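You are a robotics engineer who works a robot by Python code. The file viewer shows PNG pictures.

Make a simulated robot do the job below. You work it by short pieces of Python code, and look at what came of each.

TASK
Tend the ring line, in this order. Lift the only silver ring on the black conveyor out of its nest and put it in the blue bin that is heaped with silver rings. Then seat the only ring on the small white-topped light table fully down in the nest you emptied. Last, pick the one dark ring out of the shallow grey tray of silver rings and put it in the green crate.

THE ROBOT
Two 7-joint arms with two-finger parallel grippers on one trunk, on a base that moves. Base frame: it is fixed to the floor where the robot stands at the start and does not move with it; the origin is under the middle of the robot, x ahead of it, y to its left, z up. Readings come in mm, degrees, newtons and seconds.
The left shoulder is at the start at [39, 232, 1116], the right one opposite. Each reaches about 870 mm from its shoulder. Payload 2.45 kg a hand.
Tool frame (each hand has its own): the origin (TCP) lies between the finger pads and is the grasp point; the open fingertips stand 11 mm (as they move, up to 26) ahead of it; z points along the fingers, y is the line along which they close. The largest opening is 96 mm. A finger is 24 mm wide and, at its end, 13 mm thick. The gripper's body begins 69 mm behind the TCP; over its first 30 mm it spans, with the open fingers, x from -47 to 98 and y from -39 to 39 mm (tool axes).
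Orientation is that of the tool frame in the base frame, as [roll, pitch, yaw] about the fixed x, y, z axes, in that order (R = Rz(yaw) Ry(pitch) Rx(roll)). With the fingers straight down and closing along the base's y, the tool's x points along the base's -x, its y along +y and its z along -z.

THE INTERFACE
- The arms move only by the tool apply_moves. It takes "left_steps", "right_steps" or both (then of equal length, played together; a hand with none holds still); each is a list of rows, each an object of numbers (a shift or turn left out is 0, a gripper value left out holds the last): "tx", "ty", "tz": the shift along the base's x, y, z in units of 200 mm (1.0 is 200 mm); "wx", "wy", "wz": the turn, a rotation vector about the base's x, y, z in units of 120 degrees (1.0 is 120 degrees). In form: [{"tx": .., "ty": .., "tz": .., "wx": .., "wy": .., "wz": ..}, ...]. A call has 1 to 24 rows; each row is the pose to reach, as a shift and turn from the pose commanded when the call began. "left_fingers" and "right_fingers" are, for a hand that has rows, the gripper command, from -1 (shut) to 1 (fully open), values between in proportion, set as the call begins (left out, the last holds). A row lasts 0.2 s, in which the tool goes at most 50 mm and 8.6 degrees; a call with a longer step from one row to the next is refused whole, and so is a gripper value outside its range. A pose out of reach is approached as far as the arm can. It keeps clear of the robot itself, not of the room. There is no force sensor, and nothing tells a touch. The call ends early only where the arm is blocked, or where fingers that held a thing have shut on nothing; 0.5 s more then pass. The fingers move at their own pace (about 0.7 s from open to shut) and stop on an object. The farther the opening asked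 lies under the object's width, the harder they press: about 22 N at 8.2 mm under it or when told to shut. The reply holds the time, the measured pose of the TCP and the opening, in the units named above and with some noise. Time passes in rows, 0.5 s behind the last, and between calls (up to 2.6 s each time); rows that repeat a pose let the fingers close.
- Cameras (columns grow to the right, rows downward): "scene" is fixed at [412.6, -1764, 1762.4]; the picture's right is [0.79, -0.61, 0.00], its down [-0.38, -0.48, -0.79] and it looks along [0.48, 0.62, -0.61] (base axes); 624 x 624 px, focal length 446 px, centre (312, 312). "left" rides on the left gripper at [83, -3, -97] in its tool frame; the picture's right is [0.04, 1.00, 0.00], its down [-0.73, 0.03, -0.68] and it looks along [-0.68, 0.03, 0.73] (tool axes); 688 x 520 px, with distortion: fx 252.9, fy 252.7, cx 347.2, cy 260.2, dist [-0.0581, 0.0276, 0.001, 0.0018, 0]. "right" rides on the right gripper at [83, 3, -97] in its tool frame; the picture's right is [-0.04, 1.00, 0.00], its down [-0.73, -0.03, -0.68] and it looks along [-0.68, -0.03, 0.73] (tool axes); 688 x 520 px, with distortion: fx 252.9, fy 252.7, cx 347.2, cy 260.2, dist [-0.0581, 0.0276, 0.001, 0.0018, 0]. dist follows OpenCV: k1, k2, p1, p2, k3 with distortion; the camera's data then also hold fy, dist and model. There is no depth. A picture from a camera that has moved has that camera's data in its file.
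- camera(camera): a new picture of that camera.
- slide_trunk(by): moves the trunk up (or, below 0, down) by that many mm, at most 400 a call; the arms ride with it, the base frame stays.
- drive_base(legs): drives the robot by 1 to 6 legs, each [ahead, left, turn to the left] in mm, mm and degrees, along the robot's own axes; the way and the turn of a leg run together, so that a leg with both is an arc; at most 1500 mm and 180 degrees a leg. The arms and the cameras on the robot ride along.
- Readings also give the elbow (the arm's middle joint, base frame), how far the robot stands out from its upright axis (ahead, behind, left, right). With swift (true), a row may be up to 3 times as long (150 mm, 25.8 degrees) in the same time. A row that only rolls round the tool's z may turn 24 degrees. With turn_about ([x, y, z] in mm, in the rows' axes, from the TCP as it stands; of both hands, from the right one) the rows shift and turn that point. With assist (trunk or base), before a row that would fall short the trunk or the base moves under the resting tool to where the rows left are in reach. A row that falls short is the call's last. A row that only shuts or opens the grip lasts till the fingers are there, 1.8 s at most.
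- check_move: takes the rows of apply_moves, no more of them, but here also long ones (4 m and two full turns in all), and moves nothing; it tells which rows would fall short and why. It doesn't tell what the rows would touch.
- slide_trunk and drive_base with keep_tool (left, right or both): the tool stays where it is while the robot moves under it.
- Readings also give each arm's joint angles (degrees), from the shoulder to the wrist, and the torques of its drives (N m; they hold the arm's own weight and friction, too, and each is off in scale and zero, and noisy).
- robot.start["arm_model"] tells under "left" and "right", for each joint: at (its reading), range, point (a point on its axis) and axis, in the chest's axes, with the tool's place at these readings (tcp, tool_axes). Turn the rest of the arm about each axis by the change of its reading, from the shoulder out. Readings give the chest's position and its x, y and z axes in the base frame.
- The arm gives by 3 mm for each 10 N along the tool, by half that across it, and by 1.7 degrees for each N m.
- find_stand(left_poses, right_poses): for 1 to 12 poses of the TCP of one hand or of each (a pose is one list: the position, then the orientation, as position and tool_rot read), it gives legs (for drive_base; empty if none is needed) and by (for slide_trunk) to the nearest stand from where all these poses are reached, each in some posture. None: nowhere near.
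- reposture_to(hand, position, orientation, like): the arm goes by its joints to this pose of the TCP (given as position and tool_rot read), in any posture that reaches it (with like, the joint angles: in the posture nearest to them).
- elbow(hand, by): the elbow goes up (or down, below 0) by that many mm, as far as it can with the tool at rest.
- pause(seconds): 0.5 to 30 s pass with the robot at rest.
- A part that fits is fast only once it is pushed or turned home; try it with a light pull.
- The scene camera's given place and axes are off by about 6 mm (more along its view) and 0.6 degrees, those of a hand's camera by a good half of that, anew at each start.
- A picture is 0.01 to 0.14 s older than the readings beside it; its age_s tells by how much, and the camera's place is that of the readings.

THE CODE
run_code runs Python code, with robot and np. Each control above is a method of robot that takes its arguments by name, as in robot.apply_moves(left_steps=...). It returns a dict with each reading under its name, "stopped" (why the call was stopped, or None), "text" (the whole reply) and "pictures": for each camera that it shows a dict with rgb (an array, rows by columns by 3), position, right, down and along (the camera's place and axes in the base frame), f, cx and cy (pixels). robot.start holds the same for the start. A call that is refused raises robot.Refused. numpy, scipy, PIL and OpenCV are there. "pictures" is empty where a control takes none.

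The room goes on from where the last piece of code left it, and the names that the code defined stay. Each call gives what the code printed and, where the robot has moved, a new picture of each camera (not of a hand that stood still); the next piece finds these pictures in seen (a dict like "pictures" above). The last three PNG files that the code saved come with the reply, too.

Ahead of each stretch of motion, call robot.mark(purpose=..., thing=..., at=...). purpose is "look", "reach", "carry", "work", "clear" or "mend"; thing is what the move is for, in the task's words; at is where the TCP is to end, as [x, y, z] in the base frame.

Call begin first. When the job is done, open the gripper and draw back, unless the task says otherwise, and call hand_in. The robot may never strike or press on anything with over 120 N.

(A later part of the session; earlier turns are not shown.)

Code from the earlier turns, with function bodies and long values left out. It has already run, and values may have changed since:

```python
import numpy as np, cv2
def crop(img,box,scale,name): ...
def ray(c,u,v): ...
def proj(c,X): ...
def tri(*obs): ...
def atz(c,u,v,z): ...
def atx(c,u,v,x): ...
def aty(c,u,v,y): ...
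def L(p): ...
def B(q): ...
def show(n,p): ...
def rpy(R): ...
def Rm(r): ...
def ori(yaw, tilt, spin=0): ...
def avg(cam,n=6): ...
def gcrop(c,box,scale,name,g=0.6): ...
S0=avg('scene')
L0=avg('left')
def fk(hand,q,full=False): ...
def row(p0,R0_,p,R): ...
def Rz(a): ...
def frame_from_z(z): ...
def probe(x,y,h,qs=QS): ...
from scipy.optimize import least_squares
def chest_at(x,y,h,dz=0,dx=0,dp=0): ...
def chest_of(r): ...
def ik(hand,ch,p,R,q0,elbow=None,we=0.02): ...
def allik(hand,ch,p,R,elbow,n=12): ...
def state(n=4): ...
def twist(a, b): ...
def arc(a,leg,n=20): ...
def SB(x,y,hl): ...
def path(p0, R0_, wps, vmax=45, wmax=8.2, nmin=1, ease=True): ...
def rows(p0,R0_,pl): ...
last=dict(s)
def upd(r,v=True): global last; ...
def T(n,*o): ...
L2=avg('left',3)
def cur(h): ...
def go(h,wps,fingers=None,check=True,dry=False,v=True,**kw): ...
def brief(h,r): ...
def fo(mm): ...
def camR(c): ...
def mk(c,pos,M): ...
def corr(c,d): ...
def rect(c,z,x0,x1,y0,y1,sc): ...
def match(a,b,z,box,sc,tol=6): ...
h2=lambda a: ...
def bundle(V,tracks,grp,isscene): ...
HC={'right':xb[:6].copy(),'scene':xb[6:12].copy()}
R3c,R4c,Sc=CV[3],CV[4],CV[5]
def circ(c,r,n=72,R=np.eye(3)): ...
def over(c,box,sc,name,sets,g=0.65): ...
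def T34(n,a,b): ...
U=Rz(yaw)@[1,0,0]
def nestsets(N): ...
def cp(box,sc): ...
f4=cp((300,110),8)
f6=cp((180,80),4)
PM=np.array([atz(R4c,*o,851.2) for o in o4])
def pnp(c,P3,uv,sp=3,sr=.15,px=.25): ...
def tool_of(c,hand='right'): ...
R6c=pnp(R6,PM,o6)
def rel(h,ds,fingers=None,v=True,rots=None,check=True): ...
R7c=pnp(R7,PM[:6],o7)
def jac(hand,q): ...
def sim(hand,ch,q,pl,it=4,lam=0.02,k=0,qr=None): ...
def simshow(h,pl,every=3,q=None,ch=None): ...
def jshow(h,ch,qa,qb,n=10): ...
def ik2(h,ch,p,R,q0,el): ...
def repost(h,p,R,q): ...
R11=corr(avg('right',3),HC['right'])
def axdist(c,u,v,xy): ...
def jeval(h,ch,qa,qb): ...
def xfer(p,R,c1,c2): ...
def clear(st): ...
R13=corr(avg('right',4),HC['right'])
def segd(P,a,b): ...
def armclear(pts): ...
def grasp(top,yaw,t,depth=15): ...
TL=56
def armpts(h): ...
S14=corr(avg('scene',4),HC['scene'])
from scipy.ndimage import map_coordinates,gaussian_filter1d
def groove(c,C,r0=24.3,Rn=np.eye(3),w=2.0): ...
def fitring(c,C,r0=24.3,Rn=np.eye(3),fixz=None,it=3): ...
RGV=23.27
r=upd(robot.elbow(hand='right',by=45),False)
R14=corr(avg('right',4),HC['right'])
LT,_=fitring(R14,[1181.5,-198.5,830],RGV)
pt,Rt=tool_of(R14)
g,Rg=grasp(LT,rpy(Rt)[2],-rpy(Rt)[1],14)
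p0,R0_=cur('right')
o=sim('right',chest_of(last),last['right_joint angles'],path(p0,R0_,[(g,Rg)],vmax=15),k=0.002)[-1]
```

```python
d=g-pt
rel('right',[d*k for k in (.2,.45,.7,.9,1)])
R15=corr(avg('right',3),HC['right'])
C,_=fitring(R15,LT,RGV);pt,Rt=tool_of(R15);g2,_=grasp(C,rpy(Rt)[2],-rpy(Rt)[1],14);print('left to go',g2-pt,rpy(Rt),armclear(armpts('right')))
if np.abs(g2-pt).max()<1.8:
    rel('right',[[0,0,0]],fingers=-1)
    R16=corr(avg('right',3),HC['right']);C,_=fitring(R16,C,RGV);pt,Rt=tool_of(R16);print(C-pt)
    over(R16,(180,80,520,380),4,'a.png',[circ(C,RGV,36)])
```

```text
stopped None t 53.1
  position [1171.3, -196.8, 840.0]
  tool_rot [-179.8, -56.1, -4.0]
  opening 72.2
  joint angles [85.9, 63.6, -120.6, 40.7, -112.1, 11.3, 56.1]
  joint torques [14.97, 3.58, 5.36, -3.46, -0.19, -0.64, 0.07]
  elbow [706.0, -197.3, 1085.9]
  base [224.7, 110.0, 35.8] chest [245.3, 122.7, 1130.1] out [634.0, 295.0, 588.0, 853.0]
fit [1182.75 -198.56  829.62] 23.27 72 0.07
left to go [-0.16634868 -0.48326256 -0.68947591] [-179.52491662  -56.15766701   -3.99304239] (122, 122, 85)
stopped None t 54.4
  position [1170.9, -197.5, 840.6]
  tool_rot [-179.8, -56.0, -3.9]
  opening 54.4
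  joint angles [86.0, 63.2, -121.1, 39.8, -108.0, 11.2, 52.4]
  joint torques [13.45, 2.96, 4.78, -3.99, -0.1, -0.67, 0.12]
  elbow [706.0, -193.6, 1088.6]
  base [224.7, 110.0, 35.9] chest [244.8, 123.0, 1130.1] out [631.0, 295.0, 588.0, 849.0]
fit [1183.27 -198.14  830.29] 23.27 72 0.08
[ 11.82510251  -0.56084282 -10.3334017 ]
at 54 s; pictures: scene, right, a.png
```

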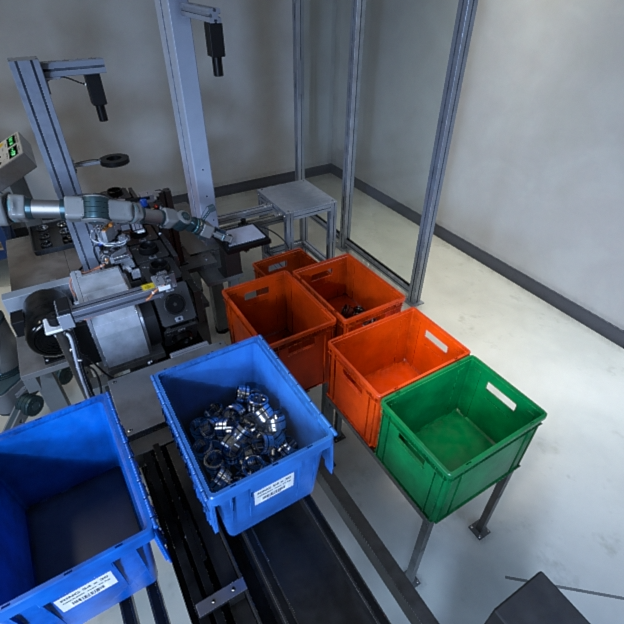

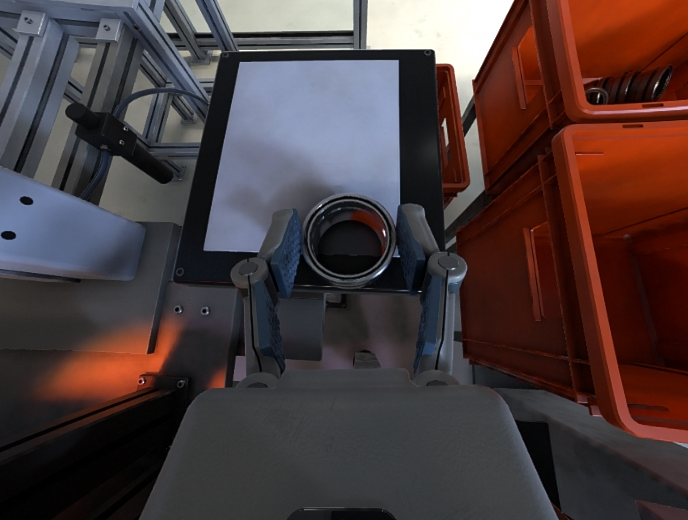

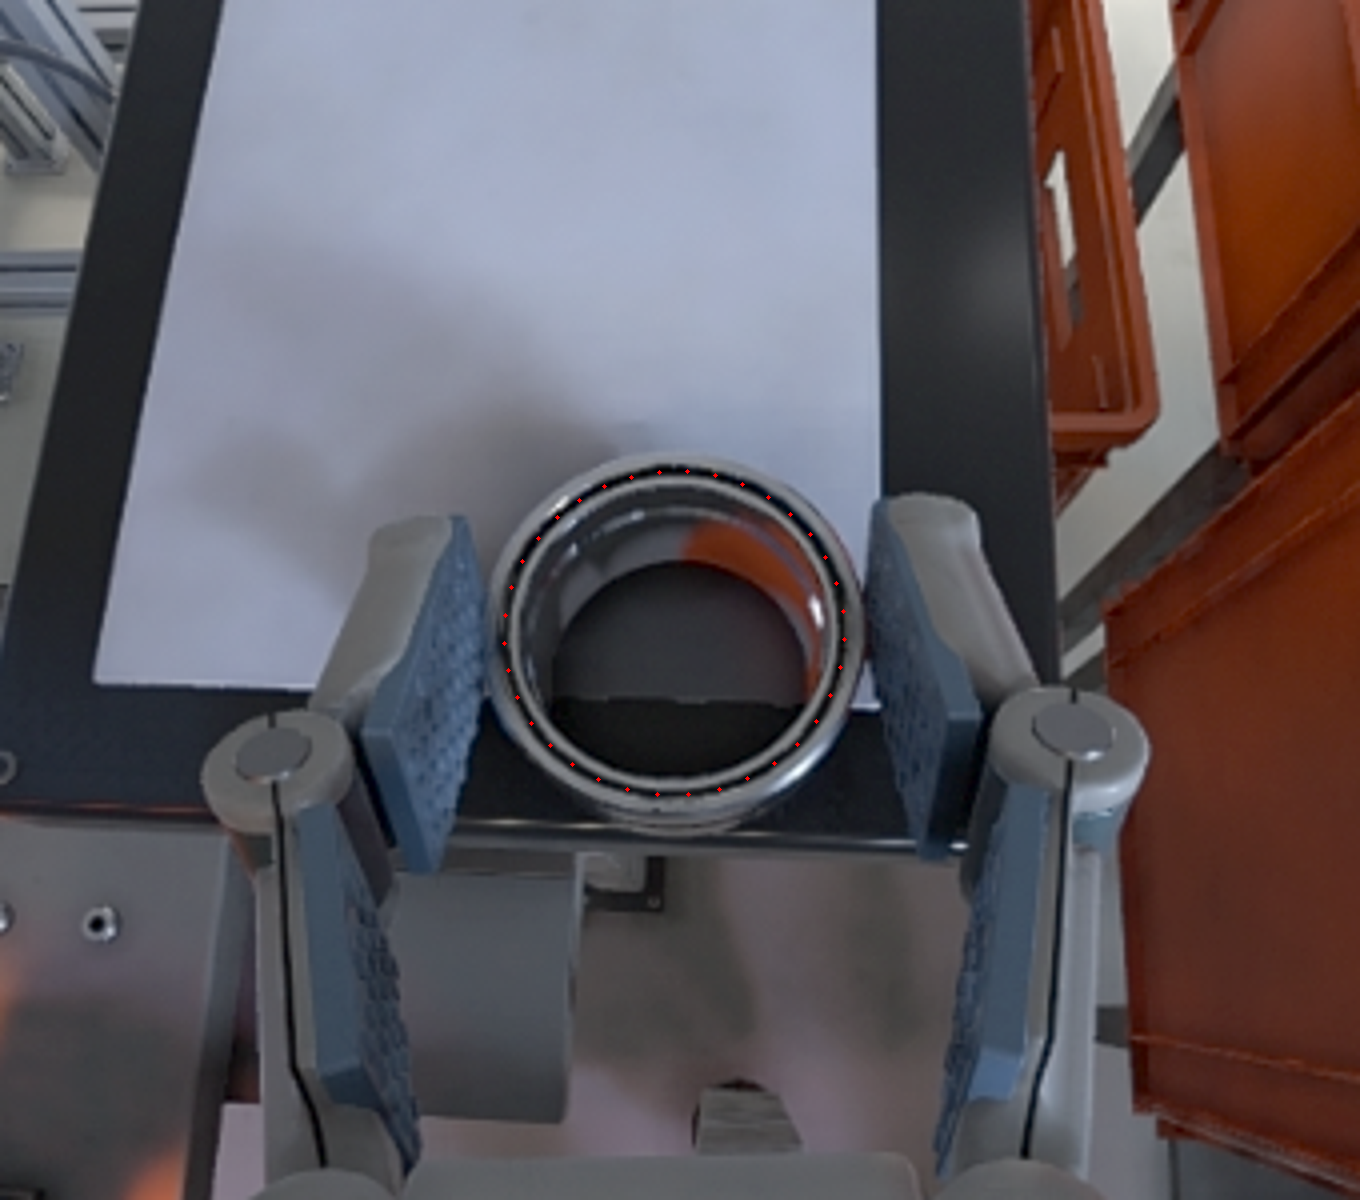

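```python
RH=Rt.T@(C-pt);NH=Rt.T@[0,0,1.]   # ring top centre and axis in the tool
p0,R0_=cur('right');RN=Rz(82.3-rpy(R0_)[2])@R0_
N=np.array([861.2,-149.0,0]);Gs=N+[0,0,894]-RN@RH;print(Gs,rpy(RN))
preN=Gs-26*U+[0,0,26]
wps=[(p0+[-2,0,35],R0_),(B([1085,-110,970]),Rz(28)@R0_),(B([900,-115,965]),Rz(-4)@RN),(preN,RN)]
pl=path(p0,R0_,wps,vmax=36,wmax=7.5)
for q,pts,e in sim('right',chest_of(last),last['right_joint angles'],pl,k=0.002): print(q.round(),L(pts[3]),L(pts[5]),round(e),armclear(pts))
go('right',wps,vmax=36,wmax=7.5,dry=True)
```

```text
[ 859.85309771 -160.78010921  904.31220955] [-179.8  -56.    82.3]
[  88.   64. -120.   41. -108.   13.   51.] [ 725. -101. 1095.] [1015.  -51.  973.] 0 (130, 130, 87)
[  94.   71. -120.   50. -110.   15.   46.] [ 715. -135. 1114.] [1004.  -67. 1001.] 0 (164, 165, 106)
[ 100.   79. -120.   58.  -99.   15.   27.] [ 694. -178. 1124.] [ 986. -101. 1022.] 0 (200, 203, 136)
[ 103.   86. -117.   64.  -83.   18.    3.] [ 671. -212. 1124.] [ 969. -134. 1043.] 0 (228, 234, 167)
[ 105.   92. -112.   67.  -71.   24.  -17.] [ 649. -238. 1122.] [ 954. -167. 1064.] 0 (245, 257, 201)
[ 107.   96. -109.   69.  -64.   31.  -31.] [ 629. -257. 1118.] [ 940. -199. 1085.] 0 (259, 274, 226)
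[ 109.   99. -109.   70.  -56.   37.  -43.] [ 616. -268. 1114.] [ 929. -218. 1085.] 0 (267, 285, 233)
[ 110.  102. -109.   71.  -50.   42.  -53.] [ 604. -277. 1109.] [ 919. -234. 1084.] 0 (273, 293, 239)
[ 111.  104. -109.   72.  -47.   49.  -61.] [ 595. -284. 1105.] [ 910. -249. 1084.] 0 (278, 300, 245)
[ 112.  106. -108.   72.  -44.   56.  -67.] [ 587. -288. 1102.] [ 904. -261. 1083.] 0 (282, 305, 250)
[ 112.  107. -108.   72.  -42.   62.  -73.] [ 581. -292. 1099.] [ 899. -271. 1082.] 0 (285, 309, 255)
[ 112.  108. -107.   72.  -40.   69.  -78.] [ 577. -295. 1098.] [ 894. -279. 1082.] 0 (287, 313, 258)
[ 111.  108. -107.   72.  -39.   75.  -83.] [ 573. -297. 1098.] [ 891. -284. 1081.] 0 (288, 316, 261)
[ 111.  109. -108.   74.  -38.   78.  -86.] [ 569. -299. 1097.] [ 886. -278. 1074.] 0 (288, 319, 256)
[ 110.  110. -111.   79.  -38.   74.  -87.] [ 566. -301. 1095.] [ 878. -254. 1055.] 0 (288, 322, 236)
[ 109.  110. -112.   81.  -37.   72.  -88.] [ 566. -301. 1096.] [ 874. -241. 1046.] 0 (288, 322, 225)
CHECK 16 every row is in reach
at 54 s; pictures: scene
```

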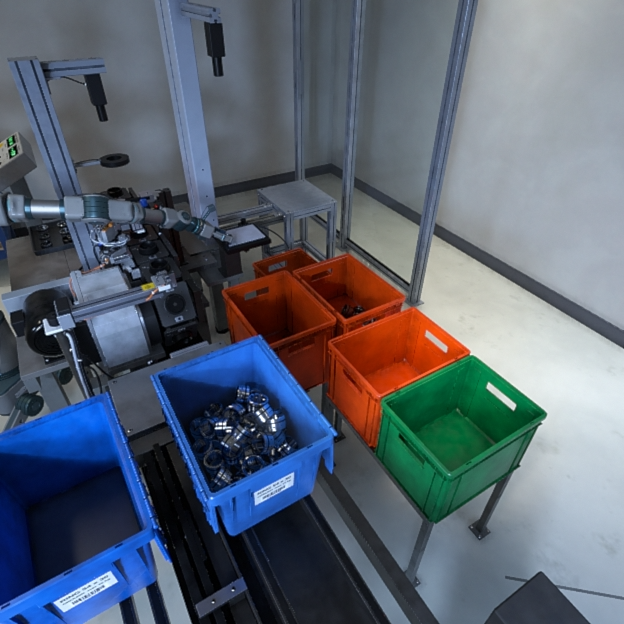

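```python
robot.mark(purpose='carry',thing='ring from the light table',at=[float(x) for x in Gs])
r=go('right',wps,vmax=36,wmax=7.5)
R17=corr(avg('right',4),HC['right']);pt,Rt=tool_of(R17)
def Rn_of(n):
    n=n/np.linalg.norm(n);x=np.cross([0,1,0],n);x/=np.linalg.norm(x);return np.stack([x,np.cross(n,x),n],1)
C,_=fitring(R17,pt+Rt@RH,RGV,Rn_of(Rt@NH));print(Rt.T@(C-pt),RH,Rt@NH)
over(R17,(180,80,520,380),4,'a.png',[PM])
```

```text
stopped None t 58.2
  position [854.9, -187.1, 930.2]
  tool_rot [-179.8, -56.0, 82.2]
  opening 54.4
  joint angles [120.8, 112.7, -116.5, 83.1, -44.1, 74.6, -83.2]
  joint torques [2.1, -8.84, 10.34, 1.82, 1.44, -0.2, 0.04]
  elbow [511.9, -377.2, 1070.8]
  base [224.7, 110.0, 35.8] chest [244.8, 119.2, 1129.7] out [491.0, 296.0, 587.0, 796.0]
fit [ 856.03 -176.1   919.31] 23.27 72 0.08
[-2.09010817 -0.22840843 15.41356207] [-1.92033707 -0.18917888 15.5949768 ] [-5.49748364e-04  8.82619914e-04  9.99999459e-01]
at 58 s; pictures: scene, right, a.png
```

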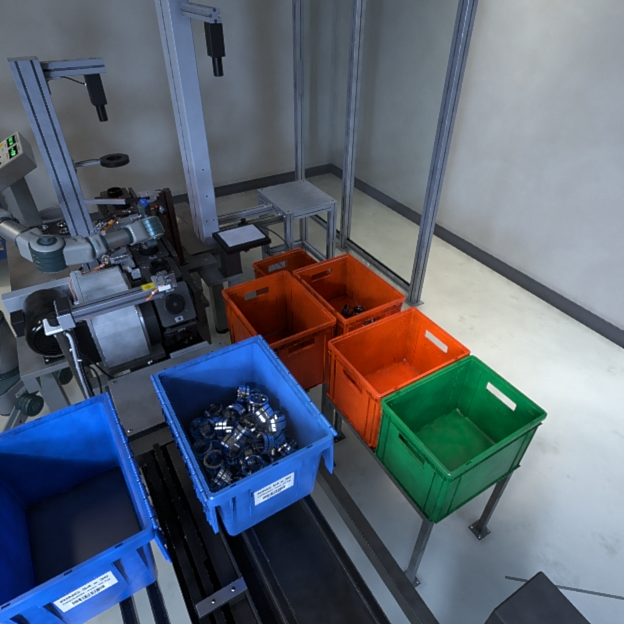

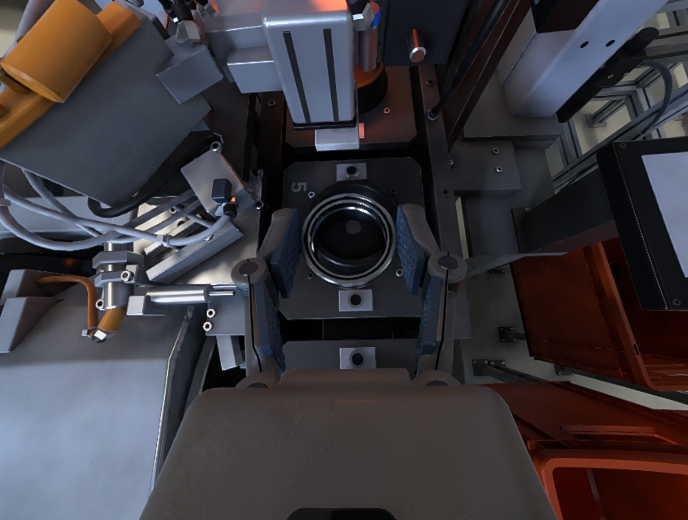

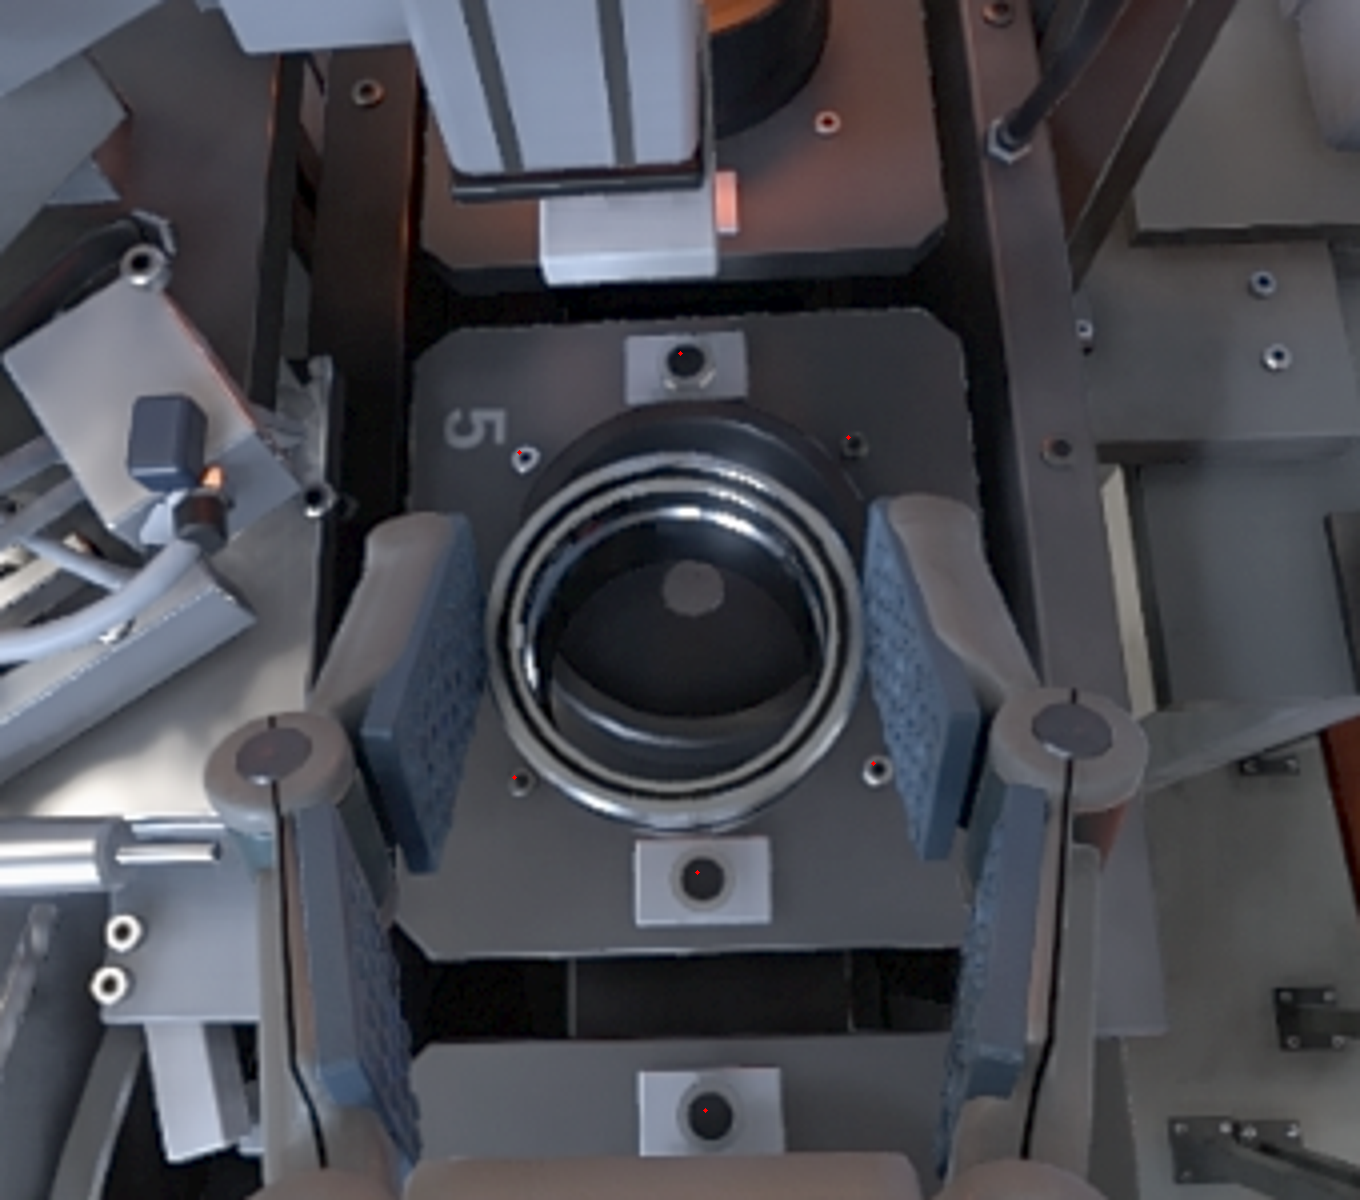

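```python
o17=[f6(686,360),f6(703,879),f6(526,457),f6(853,444),f6(522,779),f6(877,768),f6(710,1117)]
R17c=pnp(R17,PM,o17);pt,Rt=tool_of(R17c)
C,_=fitring(R17c,pt+Rt@RH,RGV)
for c,uv in [(R17c,f6(693,587)),(R7c,f6(689,662)),(R6c,f6(673,528)),(R4c,f4(508,592))]: print(atz(c,*uv,862),atz(c,*uv,864))
print(pt,rpy(Rt))
```

```text
pnp [-1.08  0.83  0.74  0.09 -0.05  0.13] res [ 0.17 -0.1  -0.04 -0.46 -0.1   0.18  0.09 -0.19 -0.49  0.68  0.25  0.34
  0.12 -0.42]
fit [ 854.97 -175.06  920.13] 23.27 72 0.08
[ 861.4 -147.9  862. ] [ 861.3 -148.7  864. ]
[ 861.3 -147.9  862. ] [ 861.3 -148.3  864. ]
[ 861.4 -148.   862. ] [ 861.3 -148.7  864. ]
[ 861.3 -148.2  862. ] [ 861.1 -149.   864. ]
[ 853.63507275 -186.5882704   930.4872994 ] [-179.93600779  -55.9438434    82.26116563]
at 58 s; pictures: none, as the robot has not moved
```

```python
def track(cref,uvref,c,P3,half=4.5):
    # find the pallet marks in c by matching patches of the plane z = const
    g0=np.log(cref['rgb'].astype('f4').mean(2)+8);g1=np.log(c['rgb'].astype('f4').mean(2)+8);out=[];keep=[]
    for i,(X,uv) in enumerate(zip(P3,uvref)):
        o,d=ray(cref,*uv);X0=o+d*(X[2]-o[2])/d[2];hh=half*(2 if i in(0,1,6) else 1)
        def patch(cc,g,Xc,h):
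            a=np.arange(-h,h+.01,.125);A,Bq=np.meshgrid(a,a);q=proj(cc,np.stack([Xc[0]+A,Xc[1]+Bq,0*A+Xc[2]],-1).reshape(-1,3))
            return map_coordinates(g,[q[:,1],q[:,0]],order=1).reshape(A.shape).astype('f4')
        m=cv2.matchTemplate(patch(c,g1,X0,hh+4),patch(cref,g0,X0,hh),cv2.TM_CCOEFF_NORMED);j,k=np.unravel_index(m.argmax(),m.shape)
        if m.max()>0.7: out.append(proj(c,X0+[k*.125-4,j*.125-4,0])[0]);keep.append(i)
    print('kept',keep);return P3[keep],out
def nestview(name='a.png',C0=None):
    c=corr(avg('right',4),HC['right']);c=pnp(c,*track(R17c,o17,c,PM));pt,Rt=tool_of(c)
    C,_=fitring(c,pt+Rt@RH if C0 is None else C0,RGV);print('tool',pt.round(2),rpy(Rt).round(2),'ring in tool',(Rt.T@(C-pt)).round(2),'off',(C-NC).round(2))
    over(c,(180,80,520,380),4,name,[]);return c,C
NC=np.array([861.35,-147.95,893.5])
rel('right',[[2,8,-5],[5,20,-8],[6.4,27.1,-9]])
R18,C=nestview()
```

```text
stopped None t 59.1
  position [860.1, -158.2, 921.1]
  tool_rot [-179.8, -55.9, 82.2]
  opening 54.4
  joint angles [120.7, 110.6, -119.6, 85.4, -43.0, 69.5, -82.6]
  joint torques [3.16, -8.21, 10.55, 2.02, 1.35, -0.23, 0.02]
  elbow [522.0, -372.3, 1073.8]
  base [224.7, 110.0, 35.8] chest [245.0, 119.4, 1129.6] out [491.0, 296.0, 587.0, 778.0]
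kept [1, 5]
pnp [ 0.51 -0.44 -0.97  0.   -0.01 -0.19] res [-0.26 -0.45  0.27  0.46]
fit [ 862.51 -147.19  910.08] 23.27 72 0.1
tool [ 861.11 -158.7   920.32] [-179.99  -56.03   81.95] ring in tool [-2.02 -0.23 15.34] off [ 1.16  0.76 16.58]
at 59 s; pictures: scene, right, a.png
```

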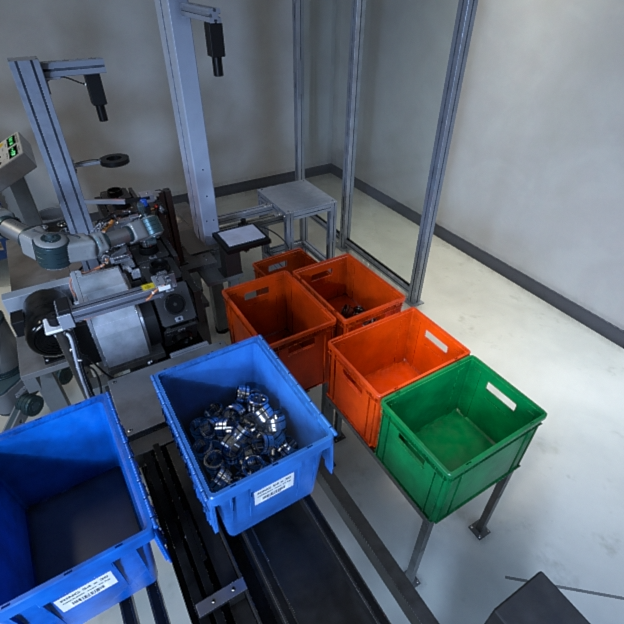

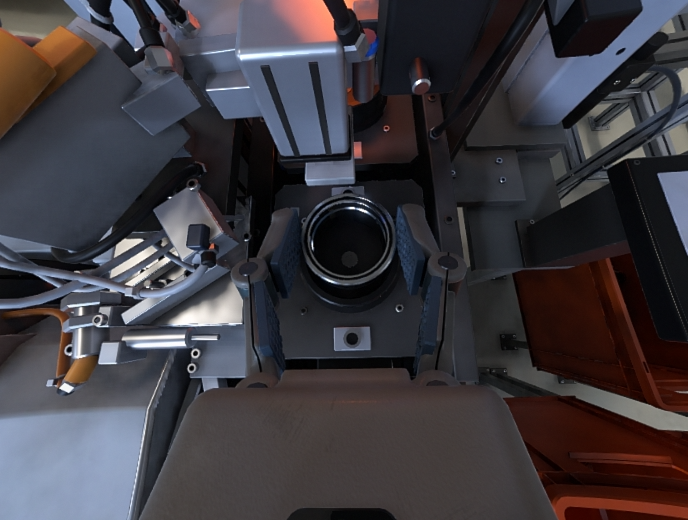

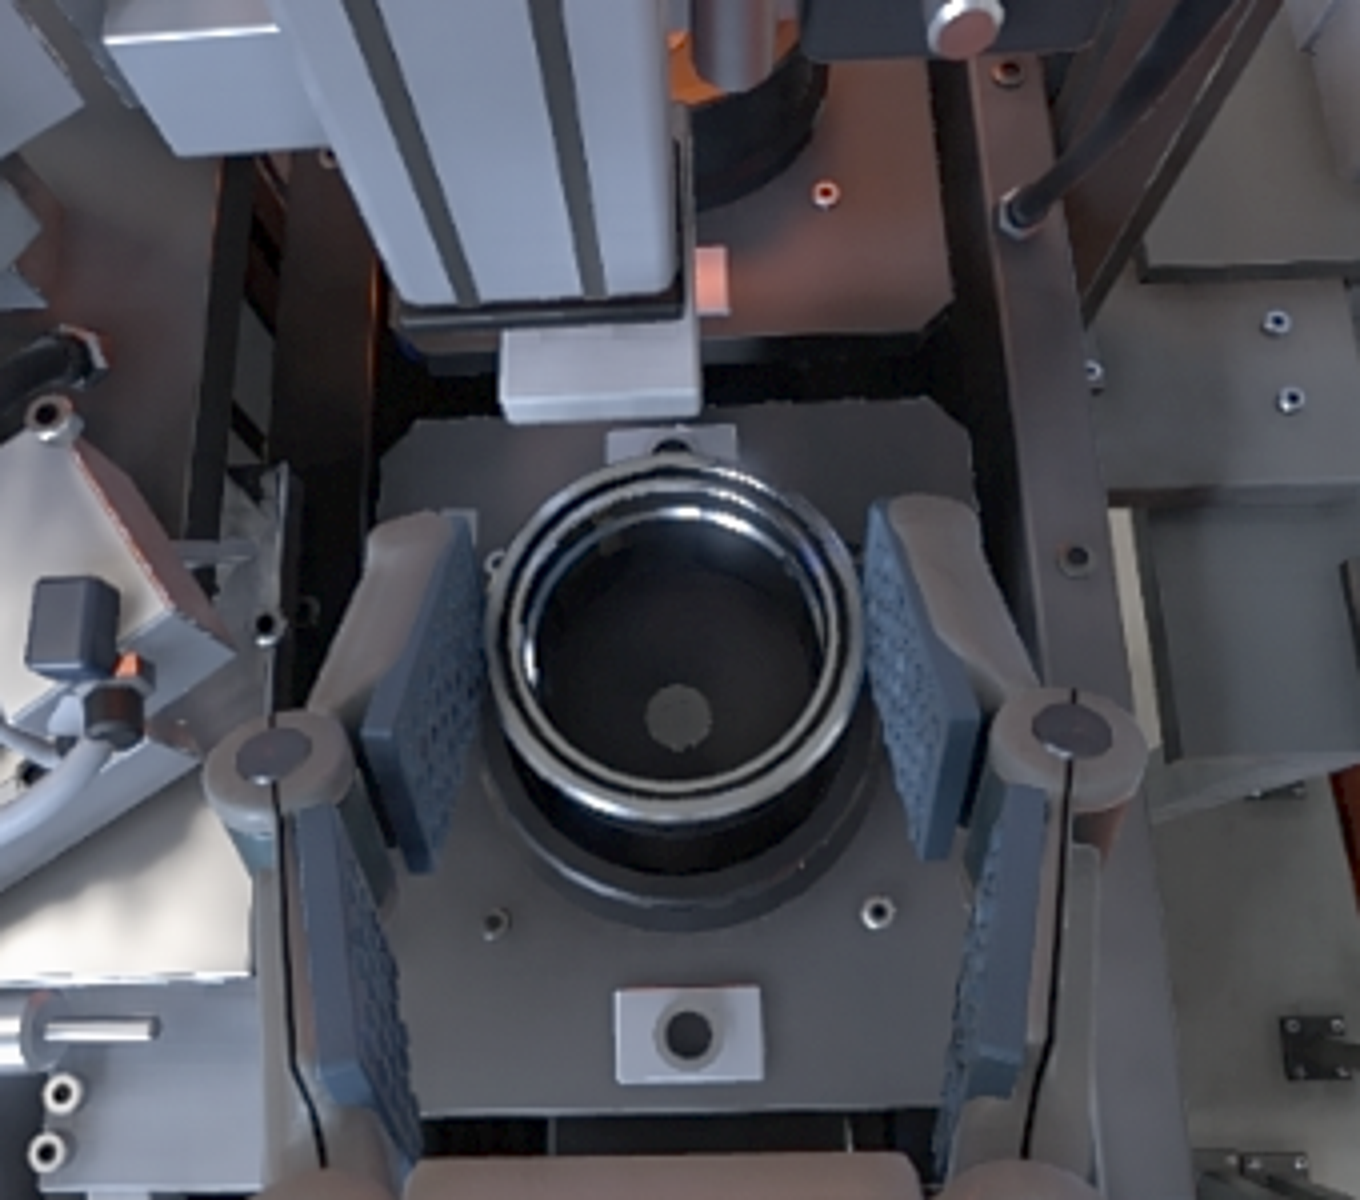

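```python
robot.mark(purpose='work',thing='ring in the emptied nest',at=[float(x) for x in Gs])
rel('right',[[-1,-.7,-4],[-1.1,-.7,-10],[-1.1,-.7,-16],[-1.1,-.7,-19.8]])
R19,C=nestview()
```

```text
stopped None t 60.1
  position [861.3, -159.8, 902.3]
  tool_rot [-179.8, -56.1, 82.1]
  opening 54.4
  joint angles [120.9, 110.1, -123.1, 84.0, -41.2, 68.0, -85.9]
  joint torques [2.64, -8.61, 8.92, 1.42, 0.89, -0.35, -0.06]
  elbow [524.6, -369.0, 1073.5]
  base [224.7, 110.0, 35.8] chest [244.8, 119.4, 1129.7] out [491.0, 296.0, 587.0, 779.0]
kept [0, 1, 2, 5]
pnp [ 0.78 -0.59  0.18  0.03 -0.02  0.03] res [ 0.13 -0.07 -0.03 -0.78 -0.47  0.25  0.35  0.64]
fit [ 862.04 -148.94  892.45] 23.27 72 0.09
tool [ 860.74 -160.48  902.65] [-179.79  -56.14   82.03] ring in tool [-2.   -0.26 15.32] off [ 0.69 -0.99 -1.05]
at 60 s; pictures: scene, right, a.png
```

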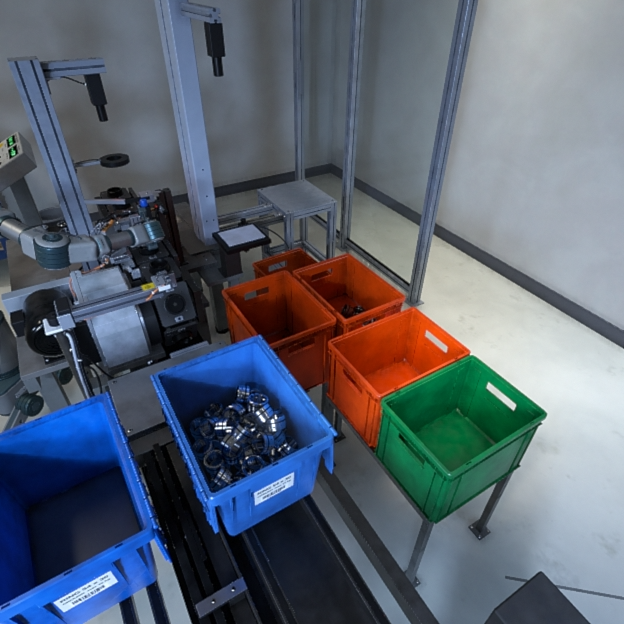

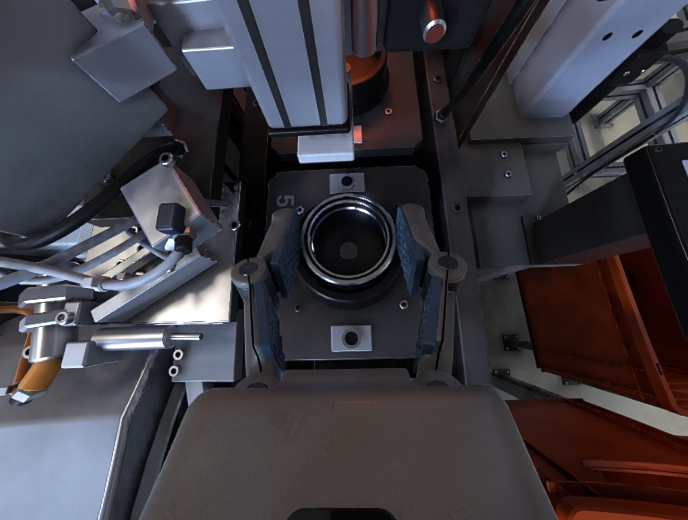

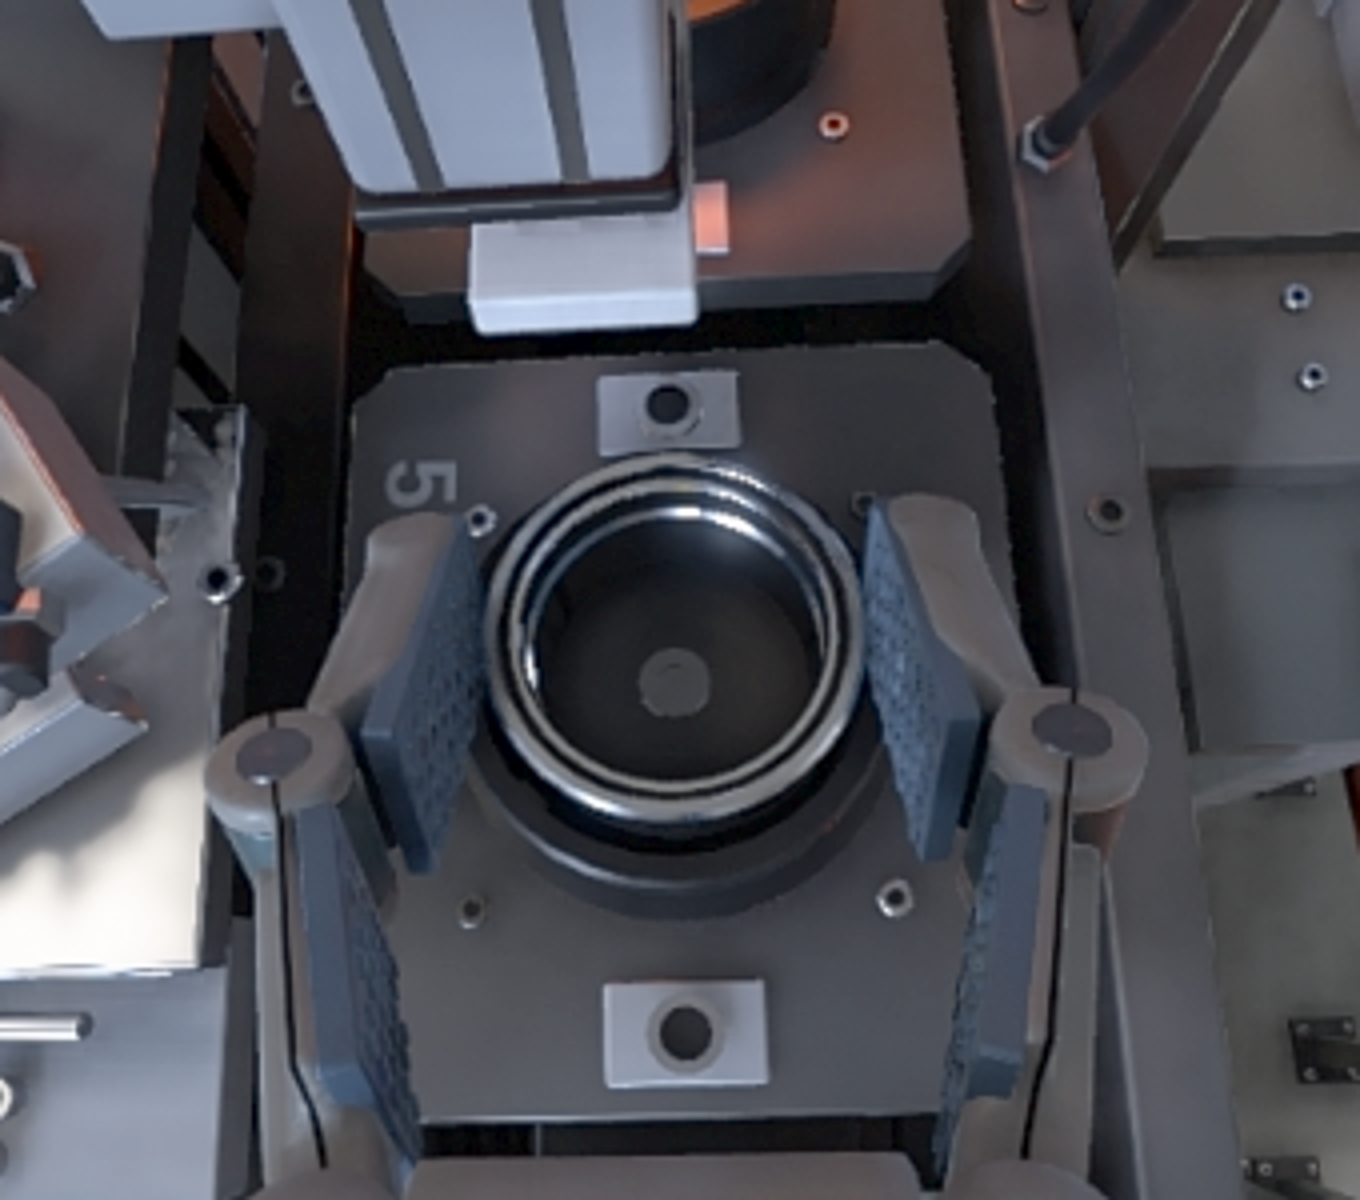

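```python
robot.mark(purpose='clear',thing='ring seated in the nest',at=[float(x) for x in B([800,-200,1100])])
rel('right',[[0,0,0]],fingers=fo(68))
R20,C=nestview(C0=C)
T('box',(Sc,541,571),(R11,650,0))
for z in [0,400,800]: show('post edge',atz(R11,495,70,z));show('post edge2',atz(R11,560,85,z))
for n,u,v in [('conv end',660,55),('conv end',686,88)]: show(n,atz(R11,u,v,620))
```

```text
stopped None t 60.9
  position [861.7, -159.2, 901.5]
  tool_rot [-179.7, -56.1, 82.0]
  opening 68.0
  joint angles [120.9, 110.0, -123.4, 83.9, -41.0, 67.8, -86.1]
  joint torques [2.6, -7.92, 9.67, 1.94, 1.04, -0.18, 0.07]
  elbow [524.6, -369.0, 1073.5]
  base [224.7, 110.0, 35.9] chest [244.6, 119.5, 1129.7] out [491.0, 296.0, 587.0, 778.0]
kept [0, 1, 2, 3, 5]
pnp [-1.44 -0.79  0.07  0.03 -0.04  0.08] res [-0.03 -0.05 -0.01 -0.7  -0.35  0.34  0.13 -0.15  0.22  0.6 ]
fit [ 862.05 -148.76  892.22] 23.27 72 0.08
tool [ 860.58 -159.74  901.22] [-179.84  -56.11   82.06] ring in tool [-1.29 -0.02 14.21] off [ 0.7  -0.81 -1.28]
box [  940.4 -1735.2   794. ] line [ 1164. -1594.   794.] [70.7, 70.7]
post edge [ 1273.9 -2194.2     0. ] line [ 1556. -2004.     0.]
post edge2 [ 1025.3 -2418.5     0. ] line [ 1340. -2259.     0.]
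post edge [ 1091.3 -1791.6   400. ] line [ 1322. -1629.   400.]
post edge2 [  925.3 -1941.3   400. ] line [ 1177. -1800.   400.]
post edge [  908.7 -1389.    800. ] line [ 1087. -1255.   800.]
post edge2 [  825.4 -1464.1   800. ] line [ 1014. -1340.   800.]
conv end [  802.3 -1897.4   620. ] line [ 1049. -1773.   620.]
conv end [  702.9 -1891.3   620. ] line [  950. -1780.   620.]
at 61 s; pictures: scene, right, a.png
```

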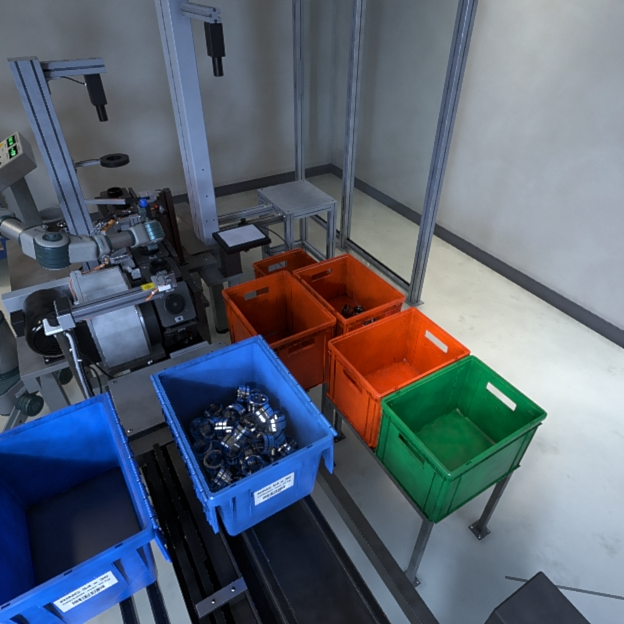

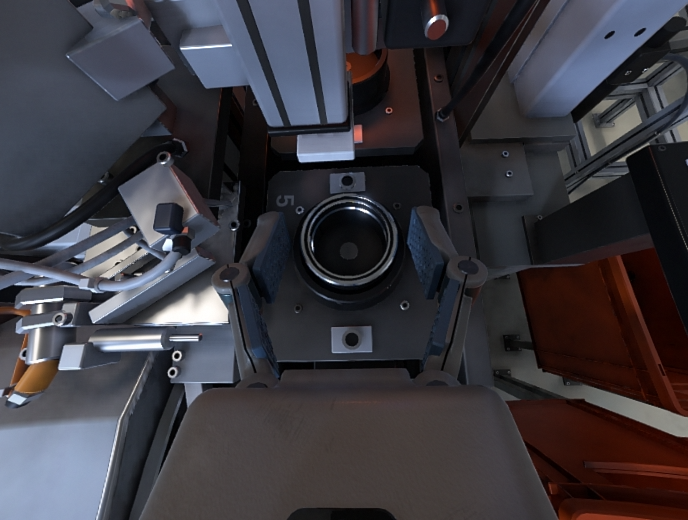

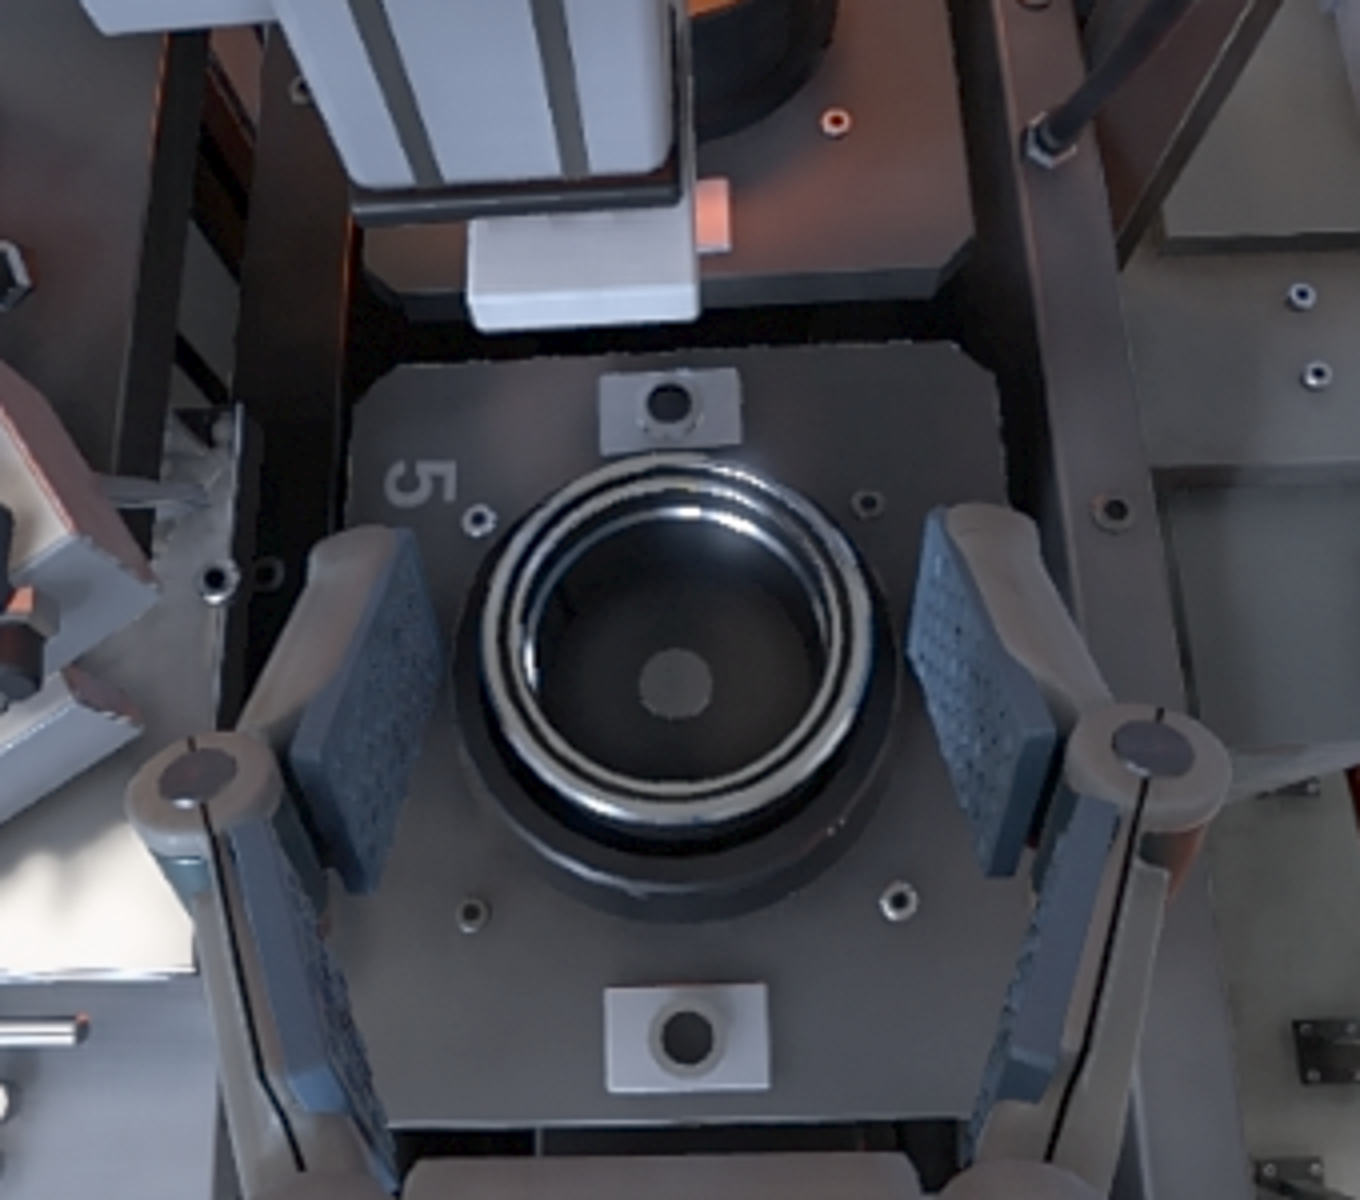

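```python
show('ring light',tri((Sc,115,160),(Sc,115,160))[0] if False else aty(Sc,115,160,128))
L21=avg('left',4)
gcrop(L2,(150,200,550,400),3.5,'a.png',0.7);gcrop(L21,(210,110,390,270),7,'b.png',0.6)
VL=[L0,L2,L21,S0];trL=[]
for i,j,z,box,sc in [(0,2,670,(300,950,150,900),1.5),(0,2,860,(700,1000,150,800),1.5),(0,1,660,(300,750,0,900),1.2),(1,2,660,(300,750,150,900),1.2),(0,1,800,(300,800,-200,200),1.5),(0,2,0,(-200,900,300,1500),0.6),(1,2,0,(-200,900,300,1500),0.6)]:
    try:
        m=match(VL[i],VL[j],z,box,sc);print(i,j,z,len(m));trL+=[{i:a,j:b} for a,b in m]
    except Exception as e: print(e)
```

```text
ring light [ 894.8  128.  1126.4] line [ 870.  247. 1126.]
0 2 670 10
0 2 860 11
0 1 660 2
1 2 660 1
0 1 800 0
0 2 0 1
1 2 0 2
at 61 s; pictures: a.png, b.png
```

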